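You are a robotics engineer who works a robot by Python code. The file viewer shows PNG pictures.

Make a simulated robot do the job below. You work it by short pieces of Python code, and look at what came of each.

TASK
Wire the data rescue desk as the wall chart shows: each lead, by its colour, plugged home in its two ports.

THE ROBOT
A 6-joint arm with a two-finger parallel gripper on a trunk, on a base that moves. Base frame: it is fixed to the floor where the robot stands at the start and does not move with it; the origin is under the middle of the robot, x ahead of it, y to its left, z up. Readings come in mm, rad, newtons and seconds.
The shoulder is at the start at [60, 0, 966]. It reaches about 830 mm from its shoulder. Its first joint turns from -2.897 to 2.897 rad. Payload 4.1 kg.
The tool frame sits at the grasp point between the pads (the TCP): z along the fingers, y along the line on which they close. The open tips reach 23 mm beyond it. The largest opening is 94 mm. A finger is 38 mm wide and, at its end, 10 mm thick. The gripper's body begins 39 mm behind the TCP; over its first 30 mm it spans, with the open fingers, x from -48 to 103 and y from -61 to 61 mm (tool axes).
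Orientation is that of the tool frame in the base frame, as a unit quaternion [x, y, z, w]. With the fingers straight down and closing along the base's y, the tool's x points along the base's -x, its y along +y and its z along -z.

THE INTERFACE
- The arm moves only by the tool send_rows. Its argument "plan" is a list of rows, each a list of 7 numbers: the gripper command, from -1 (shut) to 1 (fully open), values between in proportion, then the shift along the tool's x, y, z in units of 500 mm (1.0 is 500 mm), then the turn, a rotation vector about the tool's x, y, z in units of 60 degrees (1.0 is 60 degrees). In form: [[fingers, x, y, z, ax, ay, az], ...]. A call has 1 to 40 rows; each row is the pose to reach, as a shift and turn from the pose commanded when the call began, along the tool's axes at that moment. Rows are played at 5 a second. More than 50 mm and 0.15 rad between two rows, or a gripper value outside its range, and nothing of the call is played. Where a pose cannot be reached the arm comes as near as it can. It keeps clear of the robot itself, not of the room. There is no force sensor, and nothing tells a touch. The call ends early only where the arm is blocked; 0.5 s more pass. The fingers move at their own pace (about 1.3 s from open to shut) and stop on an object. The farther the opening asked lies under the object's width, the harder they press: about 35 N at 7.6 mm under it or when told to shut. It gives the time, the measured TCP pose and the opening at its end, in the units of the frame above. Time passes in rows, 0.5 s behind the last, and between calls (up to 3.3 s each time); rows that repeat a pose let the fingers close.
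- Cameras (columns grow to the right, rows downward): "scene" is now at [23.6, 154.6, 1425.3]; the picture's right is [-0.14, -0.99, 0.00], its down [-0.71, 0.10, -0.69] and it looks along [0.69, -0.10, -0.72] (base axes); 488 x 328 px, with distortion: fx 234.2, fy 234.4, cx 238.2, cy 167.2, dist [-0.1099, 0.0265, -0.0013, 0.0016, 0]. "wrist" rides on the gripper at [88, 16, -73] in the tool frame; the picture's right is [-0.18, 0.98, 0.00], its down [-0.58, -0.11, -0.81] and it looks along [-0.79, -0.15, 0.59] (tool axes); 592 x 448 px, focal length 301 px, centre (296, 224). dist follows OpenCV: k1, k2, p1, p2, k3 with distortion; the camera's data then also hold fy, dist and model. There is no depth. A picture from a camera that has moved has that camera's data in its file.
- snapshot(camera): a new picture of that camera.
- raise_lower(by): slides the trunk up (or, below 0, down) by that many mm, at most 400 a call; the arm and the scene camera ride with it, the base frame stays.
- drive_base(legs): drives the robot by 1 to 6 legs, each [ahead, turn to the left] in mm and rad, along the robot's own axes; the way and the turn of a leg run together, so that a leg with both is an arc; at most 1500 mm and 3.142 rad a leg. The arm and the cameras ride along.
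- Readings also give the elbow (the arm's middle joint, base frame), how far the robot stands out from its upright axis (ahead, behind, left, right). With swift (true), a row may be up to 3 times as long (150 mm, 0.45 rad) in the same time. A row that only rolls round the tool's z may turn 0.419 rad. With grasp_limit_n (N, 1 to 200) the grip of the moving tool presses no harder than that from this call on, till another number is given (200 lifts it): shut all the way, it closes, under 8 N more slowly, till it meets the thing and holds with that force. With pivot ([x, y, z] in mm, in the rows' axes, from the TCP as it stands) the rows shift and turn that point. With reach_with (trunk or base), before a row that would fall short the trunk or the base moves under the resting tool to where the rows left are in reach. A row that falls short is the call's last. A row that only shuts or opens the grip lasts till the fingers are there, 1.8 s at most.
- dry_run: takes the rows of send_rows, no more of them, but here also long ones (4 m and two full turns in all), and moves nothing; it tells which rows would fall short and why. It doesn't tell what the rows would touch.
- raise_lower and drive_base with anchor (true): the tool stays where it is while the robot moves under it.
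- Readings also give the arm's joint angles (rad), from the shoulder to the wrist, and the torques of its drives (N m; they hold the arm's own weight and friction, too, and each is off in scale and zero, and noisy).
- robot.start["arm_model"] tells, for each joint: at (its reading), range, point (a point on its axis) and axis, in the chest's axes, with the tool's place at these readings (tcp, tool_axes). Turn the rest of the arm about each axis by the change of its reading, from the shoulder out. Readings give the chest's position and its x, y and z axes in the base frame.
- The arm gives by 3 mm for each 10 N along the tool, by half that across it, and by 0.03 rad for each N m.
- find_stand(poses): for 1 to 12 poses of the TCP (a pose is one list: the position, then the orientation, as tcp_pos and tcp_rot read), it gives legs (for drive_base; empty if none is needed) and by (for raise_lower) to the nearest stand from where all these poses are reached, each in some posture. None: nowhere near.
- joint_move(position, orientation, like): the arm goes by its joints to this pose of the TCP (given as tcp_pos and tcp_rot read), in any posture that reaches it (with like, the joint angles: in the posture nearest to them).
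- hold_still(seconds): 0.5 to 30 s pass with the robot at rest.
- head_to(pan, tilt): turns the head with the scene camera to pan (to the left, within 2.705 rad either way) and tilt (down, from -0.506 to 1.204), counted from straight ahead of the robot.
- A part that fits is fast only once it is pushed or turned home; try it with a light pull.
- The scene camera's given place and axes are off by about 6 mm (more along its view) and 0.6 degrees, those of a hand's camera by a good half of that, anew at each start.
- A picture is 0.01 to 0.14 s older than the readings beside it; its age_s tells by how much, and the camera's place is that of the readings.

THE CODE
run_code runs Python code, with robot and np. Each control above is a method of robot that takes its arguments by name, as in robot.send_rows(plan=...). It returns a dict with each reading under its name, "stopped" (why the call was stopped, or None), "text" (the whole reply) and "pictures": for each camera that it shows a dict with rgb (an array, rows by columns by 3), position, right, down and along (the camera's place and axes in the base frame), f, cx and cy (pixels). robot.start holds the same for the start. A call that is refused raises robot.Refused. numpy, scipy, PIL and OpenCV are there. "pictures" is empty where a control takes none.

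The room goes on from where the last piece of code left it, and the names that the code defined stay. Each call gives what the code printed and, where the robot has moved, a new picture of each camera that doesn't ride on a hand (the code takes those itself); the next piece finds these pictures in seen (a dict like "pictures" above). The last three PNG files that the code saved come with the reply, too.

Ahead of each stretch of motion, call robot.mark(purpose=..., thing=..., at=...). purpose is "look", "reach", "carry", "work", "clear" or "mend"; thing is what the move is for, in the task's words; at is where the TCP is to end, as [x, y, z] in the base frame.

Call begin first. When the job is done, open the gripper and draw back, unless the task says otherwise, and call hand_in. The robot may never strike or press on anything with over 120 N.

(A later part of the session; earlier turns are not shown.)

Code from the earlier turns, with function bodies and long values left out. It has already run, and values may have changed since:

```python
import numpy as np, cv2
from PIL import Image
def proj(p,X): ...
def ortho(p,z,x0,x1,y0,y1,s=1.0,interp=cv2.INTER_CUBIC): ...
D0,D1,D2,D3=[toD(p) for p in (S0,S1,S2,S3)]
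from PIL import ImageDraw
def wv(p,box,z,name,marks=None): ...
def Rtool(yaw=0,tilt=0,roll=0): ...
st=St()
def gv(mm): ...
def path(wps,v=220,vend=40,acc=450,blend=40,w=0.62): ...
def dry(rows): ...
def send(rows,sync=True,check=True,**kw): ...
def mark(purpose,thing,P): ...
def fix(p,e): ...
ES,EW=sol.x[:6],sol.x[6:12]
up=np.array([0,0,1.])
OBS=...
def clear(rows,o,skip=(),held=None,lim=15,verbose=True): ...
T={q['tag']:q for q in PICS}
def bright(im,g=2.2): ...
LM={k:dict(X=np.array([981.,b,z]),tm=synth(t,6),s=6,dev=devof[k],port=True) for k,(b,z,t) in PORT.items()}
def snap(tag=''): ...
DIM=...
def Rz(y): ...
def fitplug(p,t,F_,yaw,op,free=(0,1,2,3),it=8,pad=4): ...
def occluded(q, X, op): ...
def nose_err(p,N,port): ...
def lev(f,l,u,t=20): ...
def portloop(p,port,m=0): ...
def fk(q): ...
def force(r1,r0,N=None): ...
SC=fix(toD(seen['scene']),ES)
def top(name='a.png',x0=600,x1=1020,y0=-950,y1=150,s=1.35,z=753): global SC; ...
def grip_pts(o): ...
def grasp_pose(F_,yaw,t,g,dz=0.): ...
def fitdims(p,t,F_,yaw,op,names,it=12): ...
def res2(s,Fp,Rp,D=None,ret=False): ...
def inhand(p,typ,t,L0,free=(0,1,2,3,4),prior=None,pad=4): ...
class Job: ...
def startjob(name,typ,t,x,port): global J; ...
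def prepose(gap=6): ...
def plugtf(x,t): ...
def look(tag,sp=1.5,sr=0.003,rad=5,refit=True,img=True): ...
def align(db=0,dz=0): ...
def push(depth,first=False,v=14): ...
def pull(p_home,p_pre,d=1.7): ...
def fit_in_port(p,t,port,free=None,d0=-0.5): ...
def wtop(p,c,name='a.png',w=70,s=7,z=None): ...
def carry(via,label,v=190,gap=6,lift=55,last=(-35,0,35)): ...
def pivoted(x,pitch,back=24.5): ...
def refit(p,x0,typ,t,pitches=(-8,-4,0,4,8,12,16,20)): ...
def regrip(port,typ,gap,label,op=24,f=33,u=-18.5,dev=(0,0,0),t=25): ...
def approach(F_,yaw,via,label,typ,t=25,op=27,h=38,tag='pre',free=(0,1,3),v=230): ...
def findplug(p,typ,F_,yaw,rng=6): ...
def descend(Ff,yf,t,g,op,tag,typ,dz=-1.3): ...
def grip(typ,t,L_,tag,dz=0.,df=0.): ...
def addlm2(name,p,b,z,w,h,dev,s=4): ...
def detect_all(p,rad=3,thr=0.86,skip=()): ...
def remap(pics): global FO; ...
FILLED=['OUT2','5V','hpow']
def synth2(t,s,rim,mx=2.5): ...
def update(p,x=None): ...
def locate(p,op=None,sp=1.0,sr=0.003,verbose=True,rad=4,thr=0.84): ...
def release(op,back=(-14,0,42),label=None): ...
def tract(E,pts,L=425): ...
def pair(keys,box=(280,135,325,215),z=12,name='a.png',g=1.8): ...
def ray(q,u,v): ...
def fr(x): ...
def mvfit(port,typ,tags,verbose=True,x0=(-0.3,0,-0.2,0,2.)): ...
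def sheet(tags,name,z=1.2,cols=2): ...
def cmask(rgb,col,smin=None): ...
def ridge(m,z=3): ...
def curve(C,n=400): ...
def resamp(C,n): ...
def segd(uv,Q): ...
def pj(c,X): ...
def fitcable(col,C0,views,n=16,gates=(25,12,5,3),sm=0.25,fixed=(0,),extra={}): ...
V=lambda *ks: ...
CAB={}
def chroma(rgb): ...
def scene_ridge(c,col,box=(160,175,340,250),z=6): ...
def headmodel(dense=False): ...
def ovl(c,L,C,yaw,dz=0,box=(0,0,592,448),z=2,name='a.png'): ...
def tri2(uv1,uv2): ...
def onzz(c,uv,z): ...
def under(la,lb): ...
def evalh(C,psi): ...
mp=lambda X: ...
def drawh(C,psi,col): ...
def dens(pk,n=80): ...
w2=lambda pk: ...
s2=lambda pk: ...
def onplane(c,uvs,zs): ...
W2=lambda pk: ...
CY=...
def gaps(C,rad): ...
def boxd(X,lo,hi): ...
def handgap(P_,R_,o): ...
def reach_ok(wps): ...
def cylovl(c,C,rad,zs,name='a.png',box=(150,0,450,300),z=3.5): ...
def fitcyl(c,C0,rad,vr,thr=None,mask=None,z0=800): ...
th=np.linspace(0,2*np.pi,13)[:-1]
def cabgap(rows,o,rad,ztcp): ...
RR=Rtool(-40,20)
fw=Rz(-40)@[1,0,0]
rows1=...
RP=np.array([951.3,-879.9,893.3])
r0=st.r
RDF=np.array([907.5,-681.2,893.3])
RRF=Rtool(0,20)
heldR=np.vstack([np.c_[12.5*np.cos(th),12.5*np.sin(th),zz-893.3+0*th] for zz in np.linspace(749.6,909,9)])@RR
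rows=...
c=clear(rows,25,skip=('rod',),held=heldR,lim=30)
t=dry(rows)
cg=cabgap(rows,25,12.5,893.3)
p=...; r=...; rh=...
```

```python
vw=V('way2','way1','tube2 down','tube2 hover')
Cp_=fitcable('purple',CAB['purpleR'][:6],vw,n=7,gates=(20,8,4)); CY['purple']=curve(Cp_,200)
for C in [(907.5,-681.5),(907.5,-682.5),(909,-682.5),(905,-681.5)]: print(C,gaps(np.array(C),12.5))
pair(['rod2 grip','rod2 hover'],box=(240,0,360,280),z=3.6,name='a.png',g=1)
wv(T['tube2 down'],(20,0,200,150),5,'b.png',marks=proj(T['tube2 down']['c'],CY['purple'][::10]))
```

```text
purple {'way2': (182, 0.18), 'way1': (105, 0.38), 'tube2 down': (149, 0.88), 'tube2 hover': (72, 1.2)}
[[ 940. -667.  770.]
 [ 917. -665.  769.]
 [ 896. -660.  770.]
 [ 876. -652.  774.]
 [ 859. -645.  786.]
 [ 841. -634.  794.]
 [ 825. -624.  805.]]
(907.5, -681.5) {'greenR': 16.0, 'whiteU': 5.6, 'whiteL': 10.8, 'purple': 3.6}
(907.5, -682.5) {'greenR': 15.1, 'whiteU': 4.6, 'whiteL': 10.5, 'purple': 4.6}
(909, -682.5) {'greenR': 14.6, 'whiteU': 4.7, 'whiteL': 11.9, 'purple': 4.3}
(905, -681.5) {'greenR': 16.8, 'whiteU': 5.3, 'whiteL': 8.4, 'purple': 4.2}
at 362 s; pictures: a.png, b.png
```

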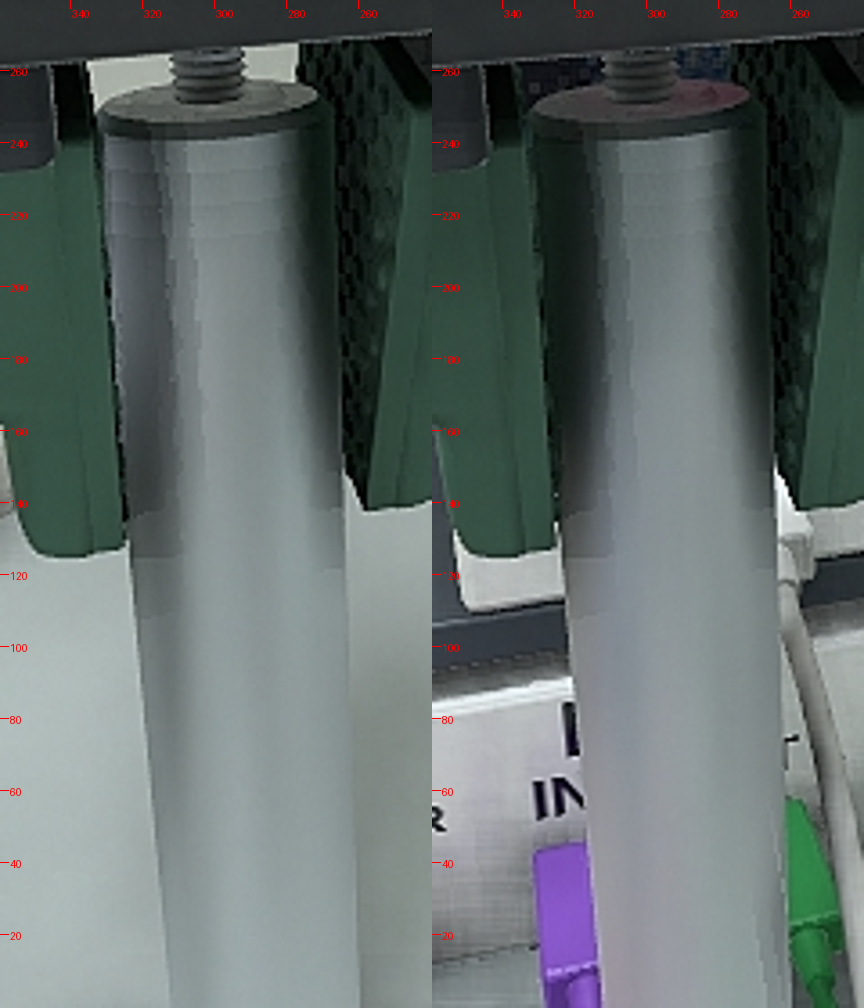

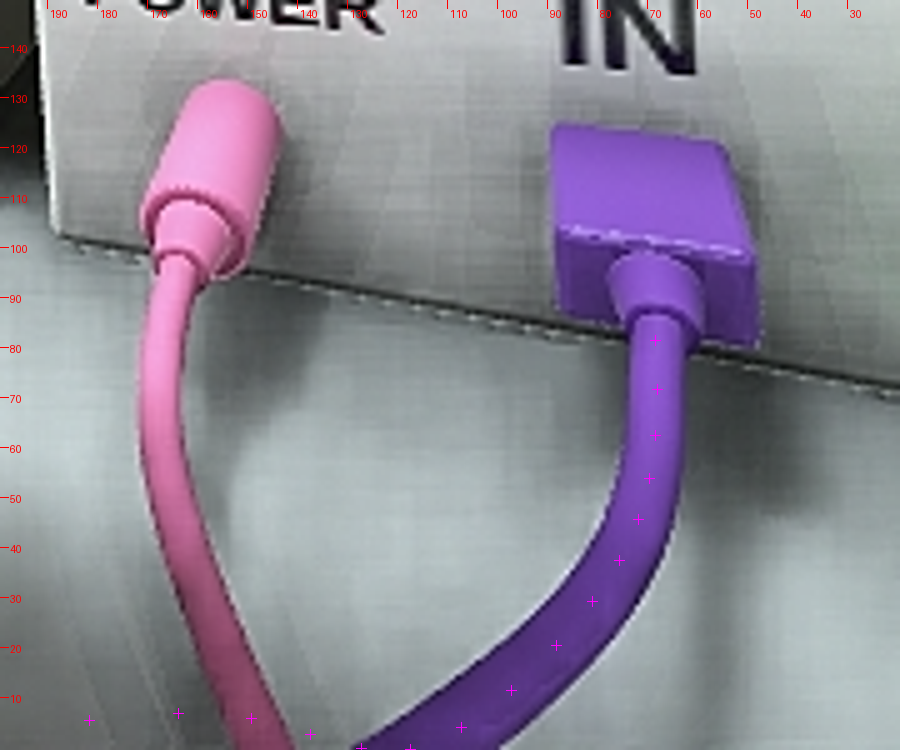

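```python
RDF=np.array([906.5,-681.7,892.6])
r=send(path([(RDF,RRF,-1)],v=45,vend=8)); print('F',force(r,rh,N=np.zeros(3)))
p=snap('rod2 down'); locate(p,sp=3,rad=5); wv(p,(0,0,592,300),2.4,'a.png'); pair(['rod2 hover','rod2 down'],box=(240,0,360,280),z=3.6,name='b.png',g=1)
```

```text
t 363.3 rows 4 meas [ 906.44 -681.29  894.2 ] err [-0.06  0.41  1.6 ] ytr [-0.08 19.86  0.09] rot err [ 0.09  0.14 -0.08] open 24.6
F [ 2.78  0.06 -3.22]
located rod2 down 13 rms 0.05 dev [-0.46  0.24  1.07] [0.09 0.22 0.07]
at 363 s; pictures: scene, a.png, b.png
```

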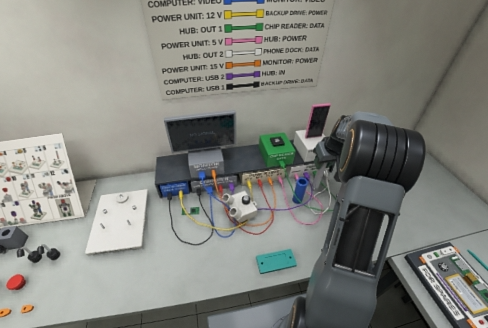

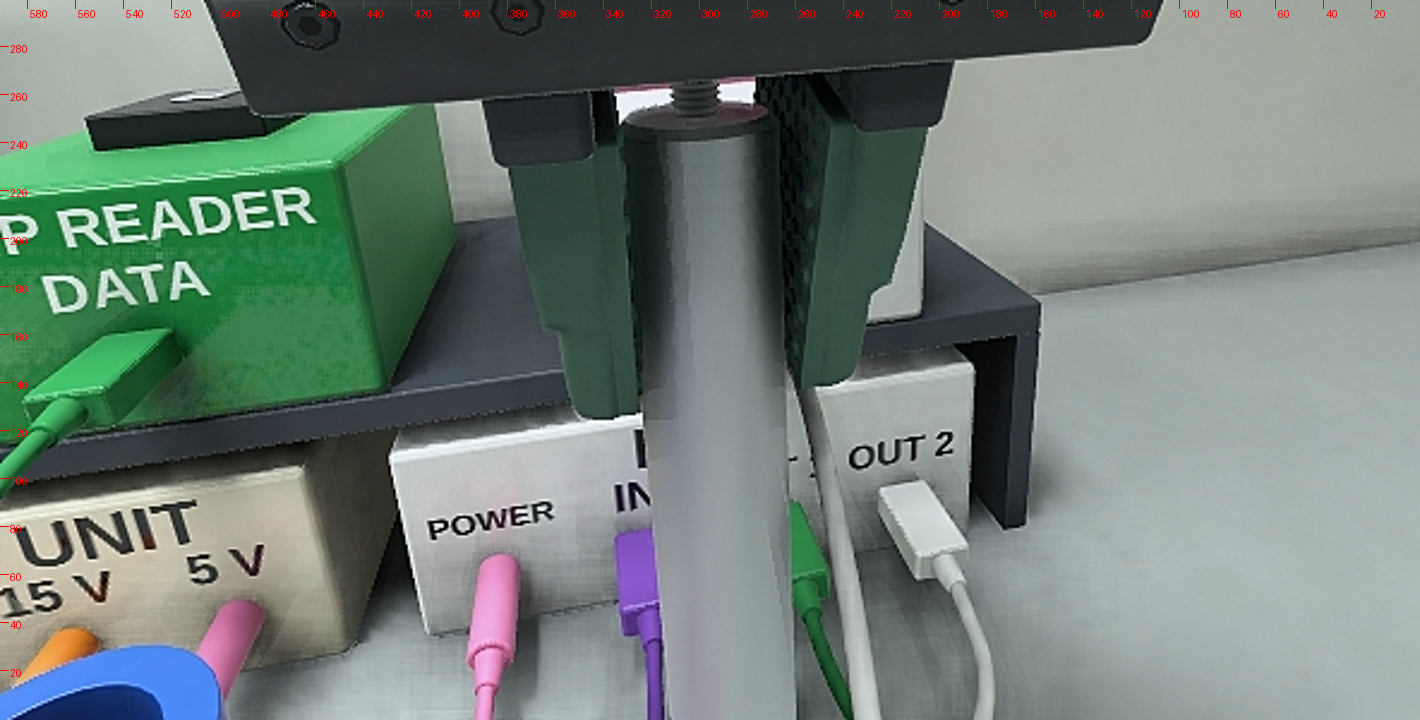

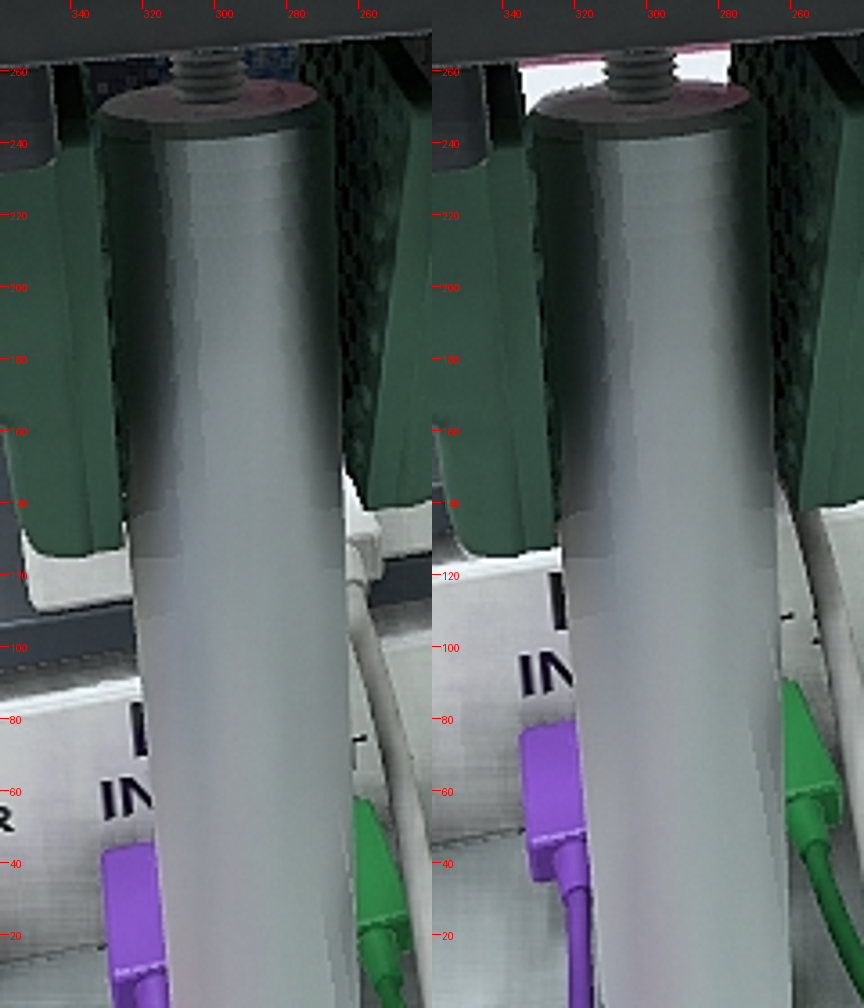

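```python
mark('clear','metal rod',[770,-640,965])
r=send([(st.P,RRF,gv(50))])
p=snap('rod2 open'); locate(p,sp=3,rad=5); cylovl(p['c'],(906.2,-681.5),12.5,(909,860,820))
```

```text
t 364.3 rows 1 meas [ 906.86 -680.69  893.3 ] err [0.36 1.01 0.7 ] ytr [-0.08 19.86  0.09] rot err [ 0.09  0.14 -0.08] open 49.7
located rod2 open 13 rms 0.04 dev [-0.45  0.26 -0.11] [0.08 0.24 0.07]
at 364 s; pictures: scene, a.png
```

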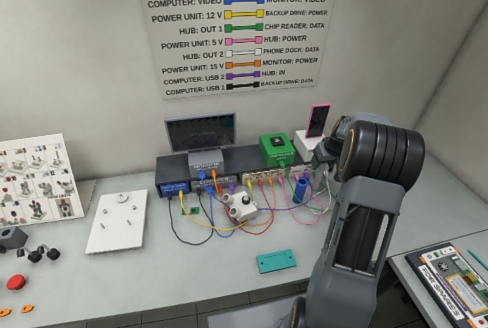

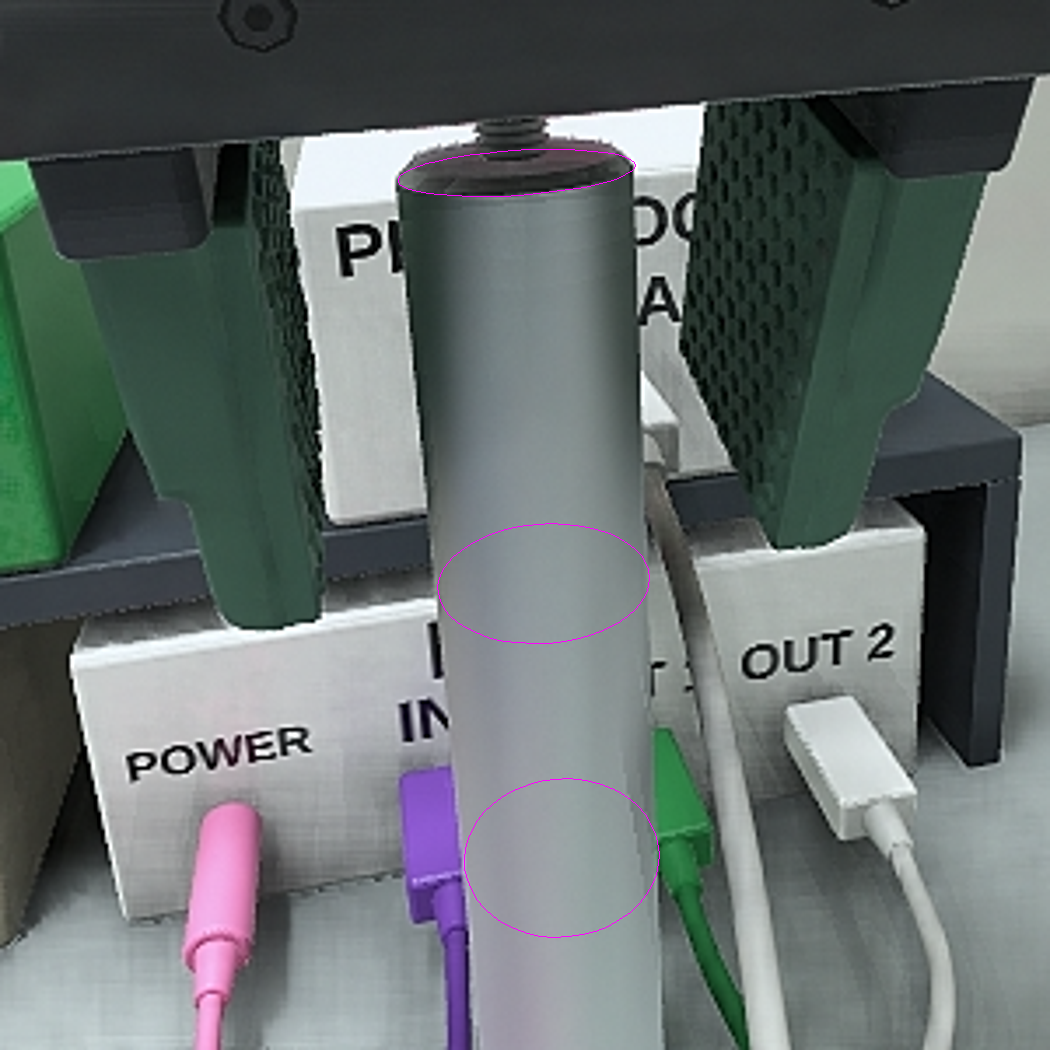

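```python
OBS['rod']=('cyl',906.2,-681.5,12.5,928)
rows=path([((855,-681.7,912),RRF,gv(50)),((775,-690,950),Rtool(18,2),1.0)],v=180,vend=40,blend=25)
c=clear(rows,50,lim=20); print(cabgap(rows,60,0,0))
r=send(rows); p=snap('final'); locate(p,sp=3,rad=5); wv(p,(0,0,592,300),2.4,'a.png')
top('c.png',700,1000,-820,-100,2.0)
Image.fromarray(SC['rgb']).crop((140,95,400,280)).resize((1430,1017),Image.BICUBIC).save('b.png')
```

```text
near: {('fing', 'rod'): (12.3, 2), ('body', 'rod'): (4.9, 1), ('bump', 'rod'): (12.7, 1)}
{('hand', 'whiteU'): 23.4}
t 366.3 rows 7 meas [ 775.3  -689.22  952.9 ] err [0.3  0.78 2.9 ] ytr [17.82  1.74  0.15] rot err [ 0.06  0.29 -0.18] open 93.6
located final 8 rms 0.09 dev [-0.64 -1.26  1.14] [-0.07  0.06 -0.14]
at 366 s; pictures: scene, a.png, c.png, b.png
```

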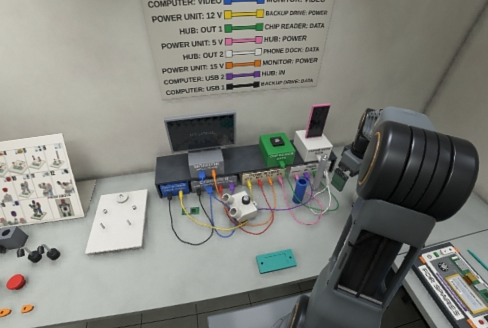

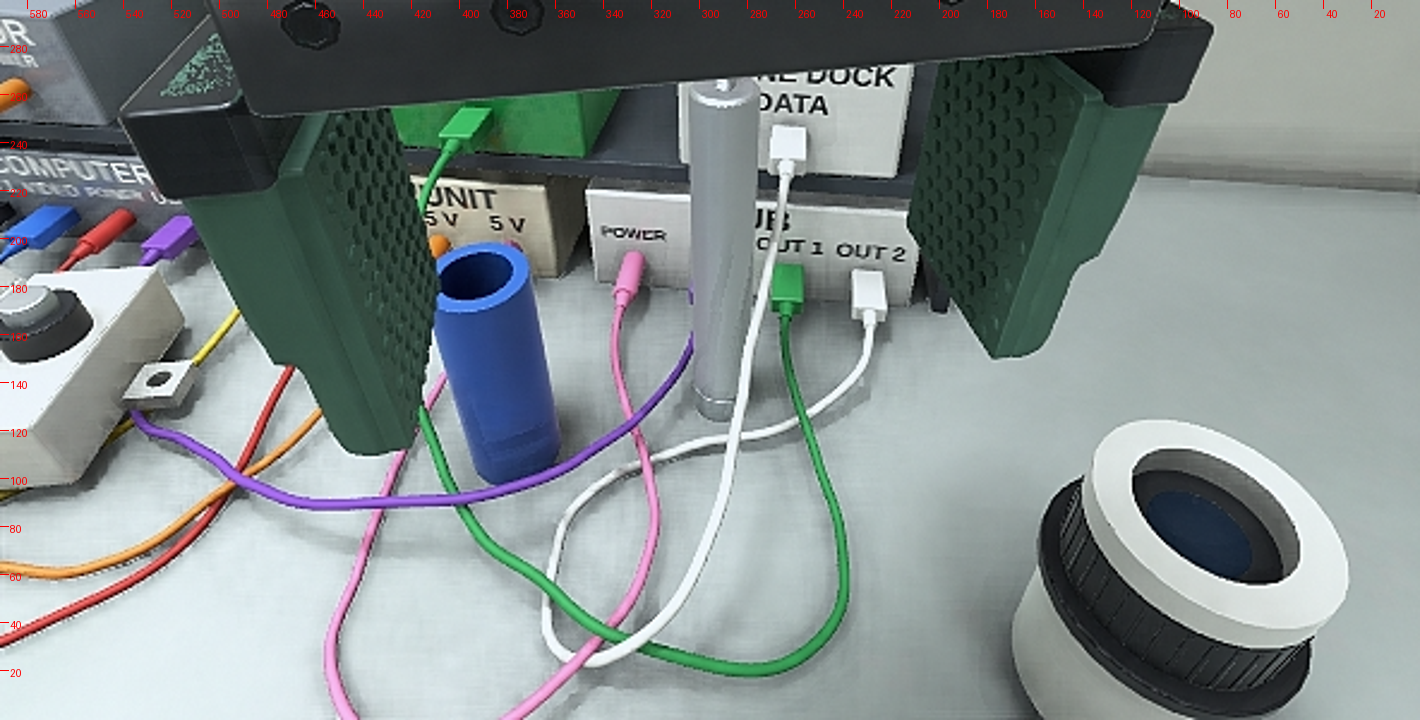

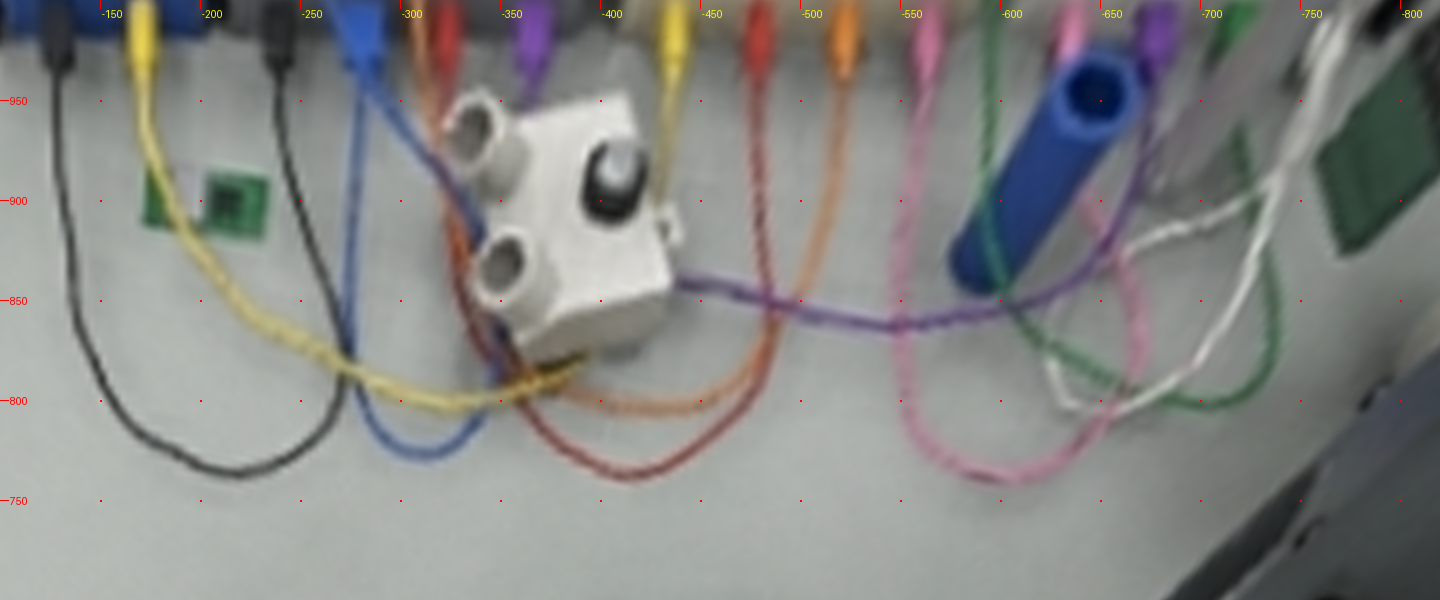

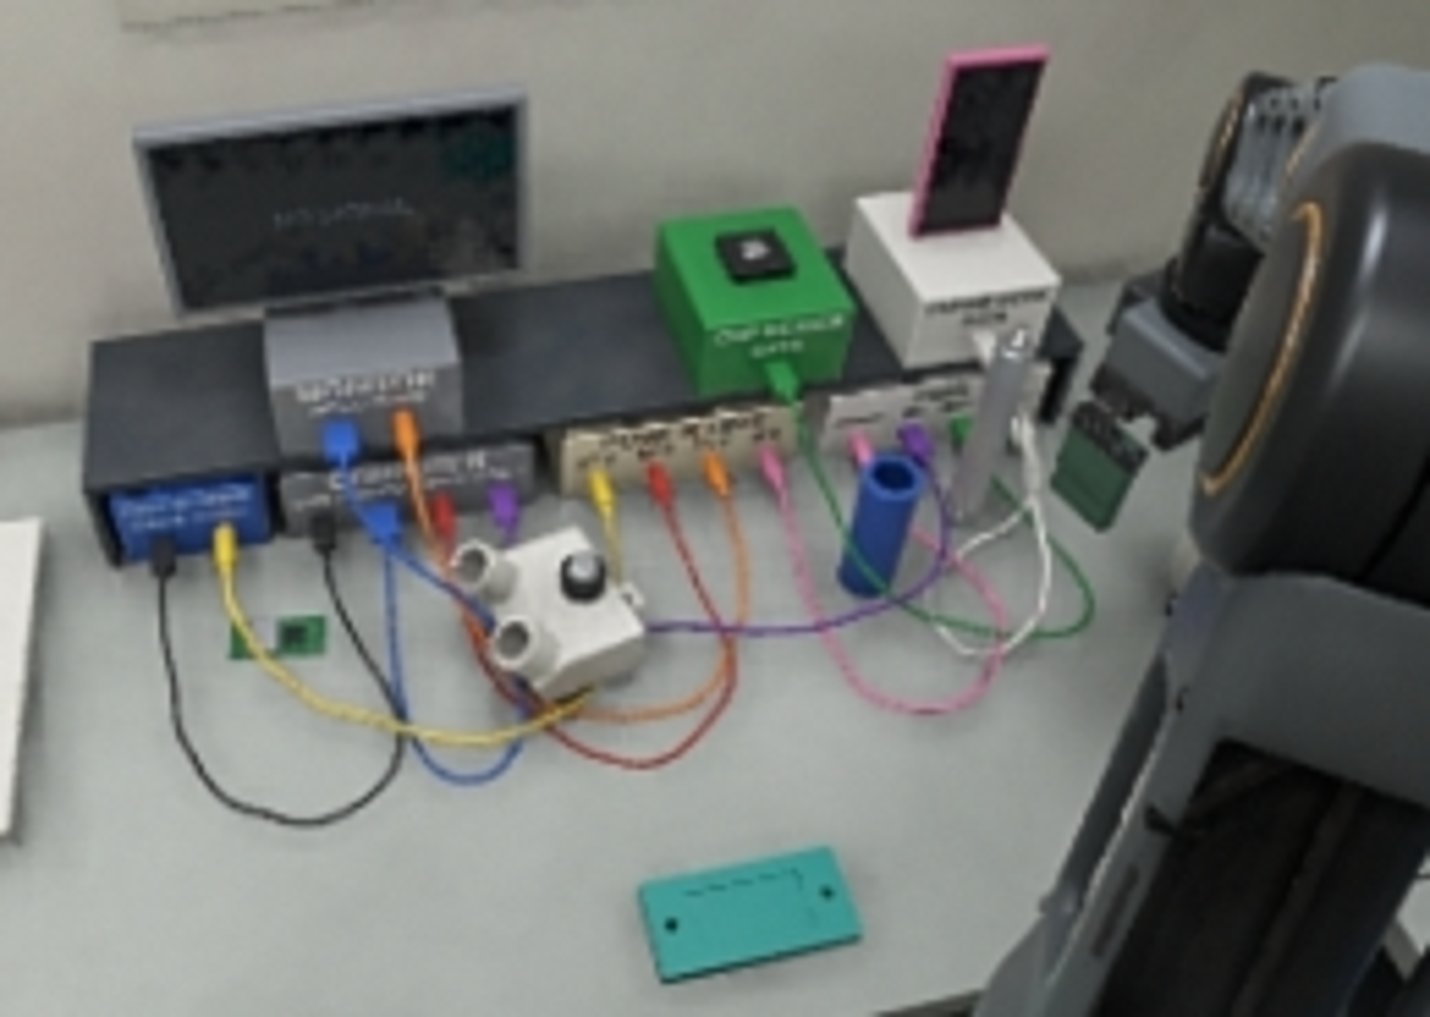

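```python
print(DIM); print(FILLED)
for nm,D_ in (('D0',D0),('D1',D1),('D2',D2),('D3',D3)): print(nm,D_['position'],D_['along'])
print(SC['position'],SC['along'])
A=Image.fromarray(D3['rgb']).resize((976,656),Image.BICUBIC); B=Image.fromarray(SC['rgb']).resize((976,656),Image.BICUBIC)
W=Image.new('RGB',(976,1312)); W.paste(A,(0,0)); W.paste(B,(0,656)); W.save('a.png')
```

```text
{'u': {'L': 27.7, 'W': 15.4, 'H': 8.6, 'nl': 7.1, 'nw': 11.8, 'nh': 4.5, 'rl': 8, 'r0': 3.75, 'r1': 2.75}, 'h': {'L': np.float64(27.889311653121677), 'W': np.float64(19.536207978758018), 'H': np.float64(8.863588668006246), 'nl': 7.1, 'nw': 14, 'nh': 4.5, 'rl': 8, 'r0': 3.75, 'r1': 2.75}, 'b': {'L': 27.5, 'W': 11.1, 'H': 11.1, 'nl': 7.1, 'nw': 5.5, 'nh': 5.5, 'rl': 8, 'r0': 3.75, 'r1': 2.75}}
['OUT2', '5V', 'hpow', 'USB1', 'bk data', '19V', 'cpow', '15V', 'chip', 'OUT1', 'cvid', 'mvid', 'mpow', '12V', 'bk pow', 'IN', 'dock', 'USB2']
D0 [  72.42  138.61 1425.3 ] [ 0.62 -0.31 -0.72]
D1 [  85.02  132.18 1467.8 ] [ 0.84 -0.43 -0.34]
D2 [  48.93  150.57 1396.9 ] [ 0.32 -0.16 -0.93]
D3 [ 384.5  -274.19 1429.9 ] [ 0.72 -0.14 -0.68]
[ 382.61 -271.17 1430.53] [ 0.71 -0.15 -0.69]
at 366 s; pictures: a.png
```

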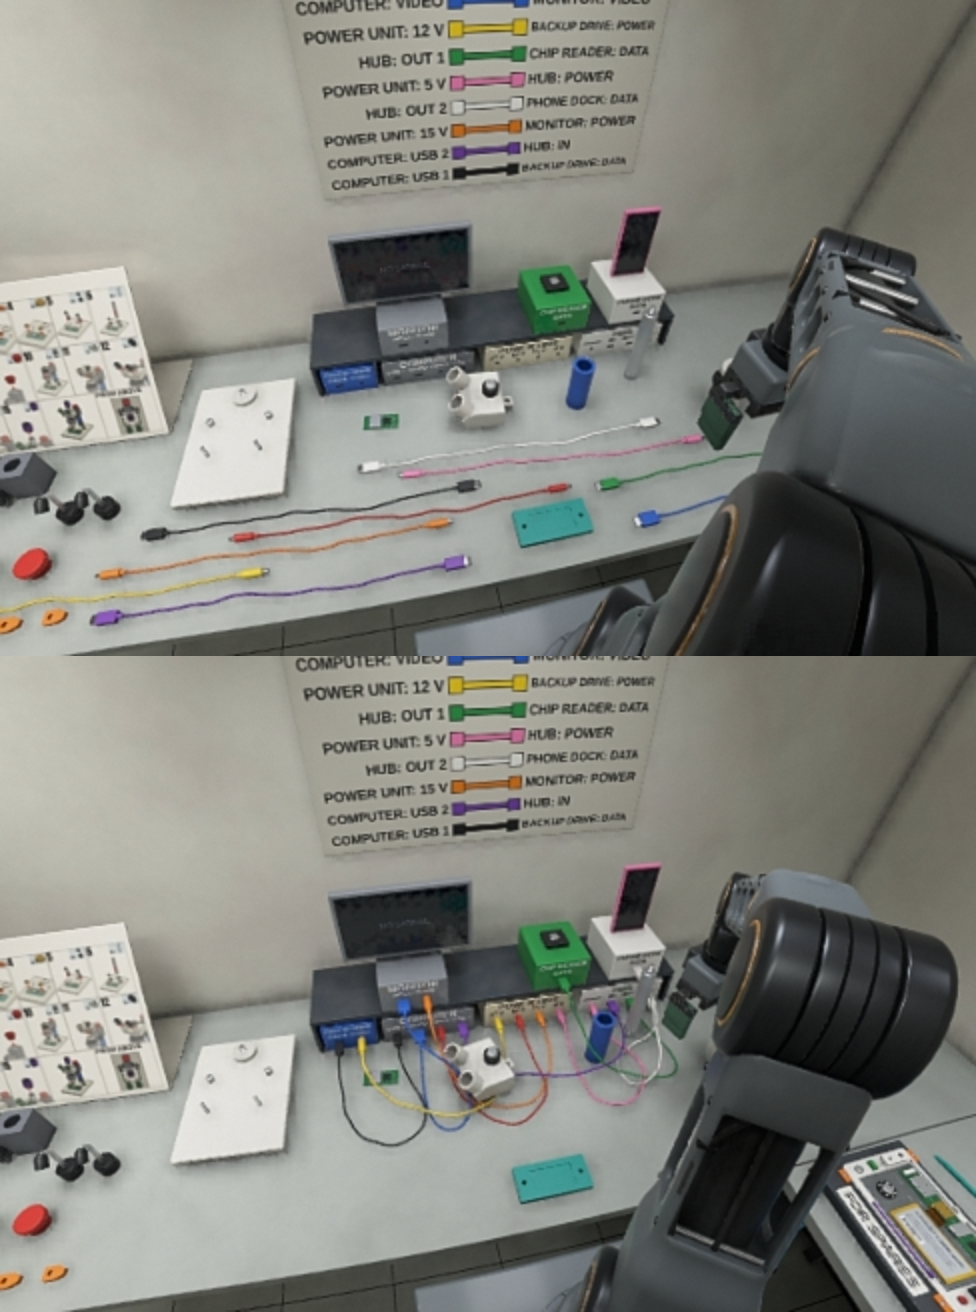

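```python
chk={'bk data':('u',['way1','head2 hover']),'bk pow':('b',['way1','head2 hover','head2 down']),'USB1':('u',['way1','USB2 out']),'cvid':('h',['USB2 out','USB2 pre','tube2 hover','final']),
'cpow':('b',['way1','USB2 out','tube2 hover','final']),'USB2':('u',['way1','tube2 hover','tube2 down']),'12V':('b',['way2','USB2 out','tube2 hover']),'19V':('b',['way2','head2 hover','head2 down']),
'15V':('b',['way2','head2 down','way1']),'5V':('b',['way1','head2 down','head2 hover']),'hpow':('b',['way2','tube2 down','rod2 down','final']),'IN':('u',['way2','tube2 down','tube2 hover']),
'OUT1':('u',['way2','way1','final']),'OUT2':('u',['rod2 down','rod2 hover','final']),'mvid':('h',['USB2 out','mpow out']),'mpow':('b',['tube2 hover','tube2 down','mpow out']),'chip':('u',['rod2 hover','rod2 down','final','head2 hover']),'dock':('u',['way2','final','dock out'])}
for k,(ty,tg) in chk.items():
    try: mvfit(k,ty,tg)
    except Exception as e: print(k,'err',e)
# head pose at the end vs. start, from the scene camera
a0=ortho(fix(D3,ES),800,800,980,-480,-300,4); a1=ortho(SC,800,800,980,-480,-300,4)
Image.fromarray(np.hstack([a0,a1])).save('a.png')
```

```text
bk data ['way1', 'head2 hover'] gap -0.60 lat -1.33 dz 1.15 yaw -4.6 pitch 5.6 c 3.08
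bk pow ['way1', 'head2 hover', 'head2 down'] gap 0.66 lat 0.08 dz 0.15 yaw -0.5 pitch 4.5 c 4.34
USB1 ['way1', 'USB2 out'] gap 1.25 lat -4.22 dz 1.08 yaw -4.9 pitch 2.6 c 5.70
cvid ['USB2 out', 'USB2 pre', 'tube2 hover', 'final'] gap -0.26 lat 0.15 dz -0.41 yaw 0.3 pitch 1.7 c 1.82
cpow ['way1', 'USB2 out', 'tube2 hover', 'final'] gap 0.30 lat 0.13 dz 0.03 yaw -0.0 pitch 1.4 c 1.90
USB2 ['way1', 'tube2 hover', 'tube2 down'] gap 0.44 lat -0.07 dz 0.53 yaw 0.5 pitch 2.5 c 1.60
12V ['way2', 'USB2 out', 'tube2 hover'] gap 0.79 lat -0.01 dz 0.42 yaw 0.0 pitch 4.2 c 1.77
19V ['way2', 'head2 hover', 'head2 down'] gap 0.43 lat -0.13 dz 0.26 yaw -0.4 pitch 3.0 c 1.33
15V ['way2', 'head2 down', 'way1'] gap 0.79 lat 0.05 dz 0.94 yaw -0.1 pitch 2.8 c 1.72
5V ['way1', 'head2 down', 'head2 hover'] gap 0.78 lat 0.09 dz 0.16 yaw -0.3 pitch 3.1 c 1.39
hpow ['way2', 'tube2 down', 'rod2 down', 'final'] gap 0.79 lat 0.41 dz -0.02 yaw 0.2 pitch 4.2 c 0.79
IN ['way2', 'tube2 down', 'tube2 hover'] gap 0.67 lat -0.17 dz 0.33 yaw -0.9 pitch 0.4 c 0.77
OUT1 ['way2', 'way1', 'final'] gap 0.28 lat -0.27 dz 0.14 yaw -0.5 pitch 0.9 c 1.14
OUT2 ['rod2 down', 'rod2 hover', 'final'] gap -0.10 lat -0.12 dz -0.62 yaw -0.7 pitch 0.7 c 0.53
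mvid ['USB2 out', 'mpow out'] gap 0.58 lat -0.08 dz 0.44 yaw -0.3 pitch 1.2 c 1.22
mpow ['tube2 hover', 'tube2 down', 'mpow out'] gap 0.29 lat -0.19 dz 0.04 yaw -0.1 pitch 2.2 c 1.50
chip ['rod2 hover', 'rod2 down', 'final', 'head2 hover'] gap 0.29 lat 0.31 dz 0.54 yaw -0.0 pitch 1.6 c 1.61
dock ['way2', 'final', 'dock out'] gap 0.10 lat 0.27 dz -0.02 yaw -0.6 pitch 0.1 c 1.72
at 366 s; pictures: a.png
```

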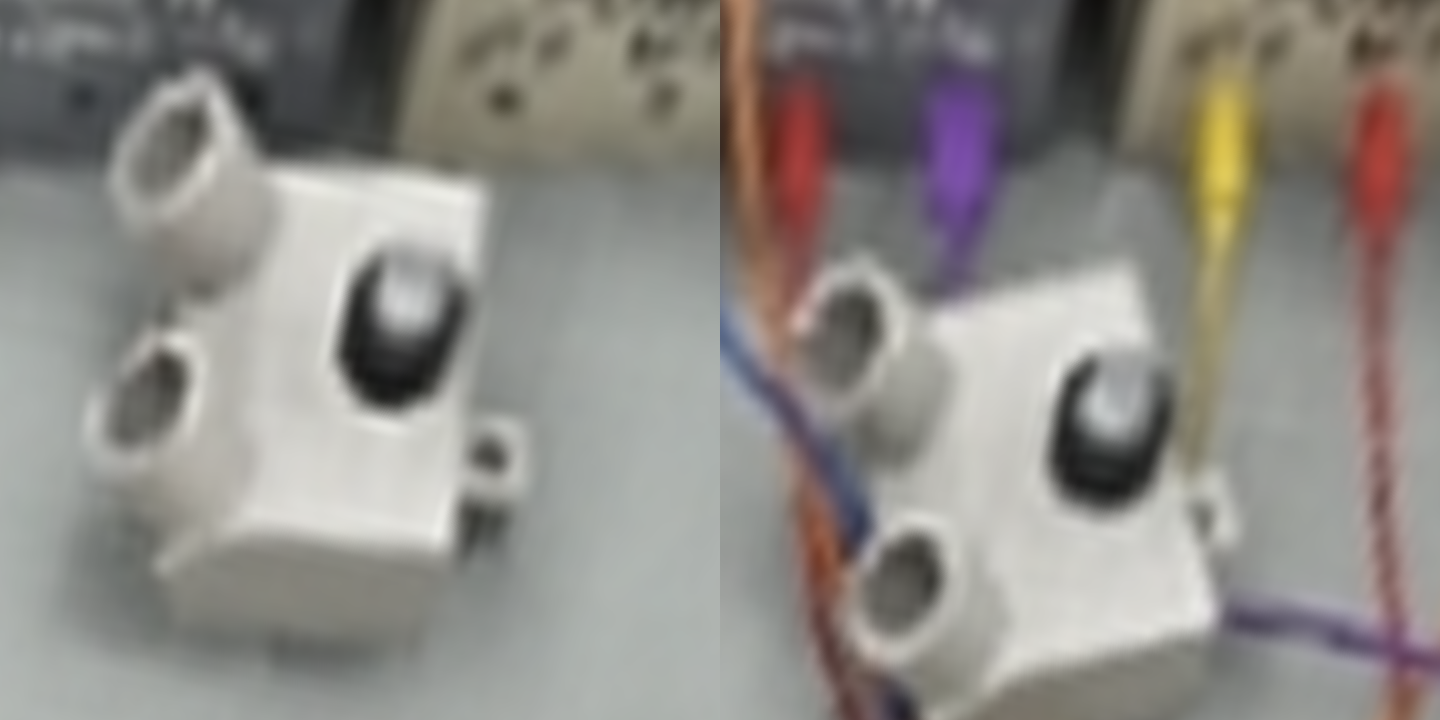

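```python
ims=[]
for port,tg in [('USB1','way1'),('USB1','USB2 out'),('USB1','bk side'),('bk data','way1'),('bk data','head2 hover'),('bk data','bk side')]:
    c=T[tg]['c']; X=LM[port]['X']; D_=DIM['u']; u,v=proj(c,X-[16,0,0])[0]; w_=int(301*28/np.linalg.norm(X-c['position'])*1.35); box=(int(u)-w_,int(v)-w_,int(u)+w_,int(v)+w_); z=460/(2*w_)
    im=Image.fromarray(bright(T[tg]['rgb'],1.8)).crop(box).resize((460,460),Image.BICUBIC); d=ImageDraw.Draw(im)
    for da in (0,-D_['L']):
        for sy in (-1,1):
            for sz in (-1,1):
                x,y=(proj(c,X+[da,sy*D_['W']/2,sz*D_['H']/2-0.2])[0]-box[:2]+.5)*z; d.ellipse([x-2,y-2,x+2,y+2],fill=(255,0,255) if da else (0,255,255))
    ims.append(im.rotate(180))
W=Image.new('RGB',(1380,920))
for i,im in enumerate(ims): W.paste(im,((i%3)*460,(i//3)*460))
W.save('a.png')
```

```text
at 366 s; pictures: a.png
```

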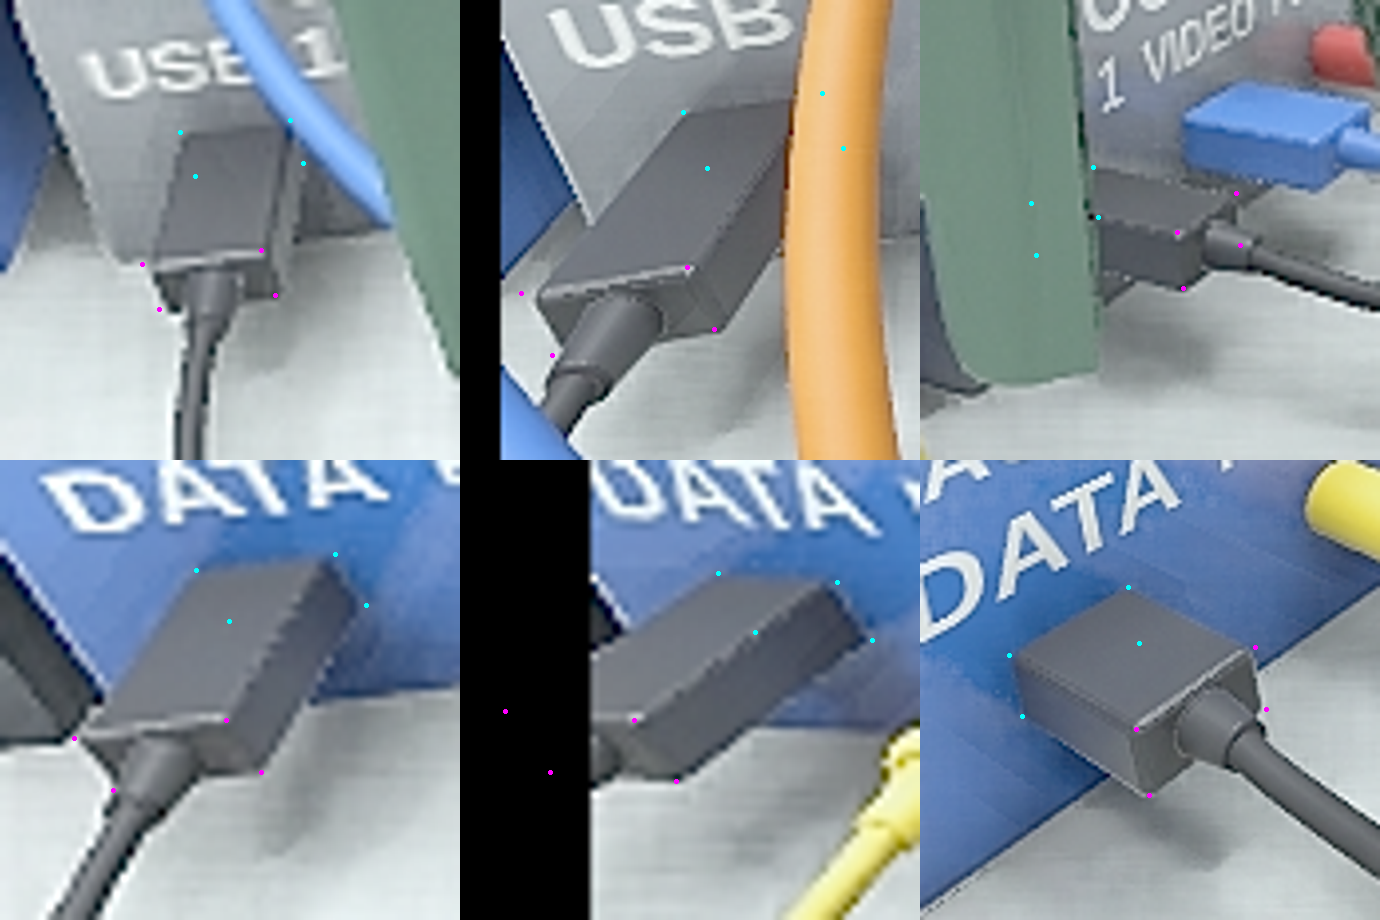

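Request:
hand_in()

```text
Handed in.
```

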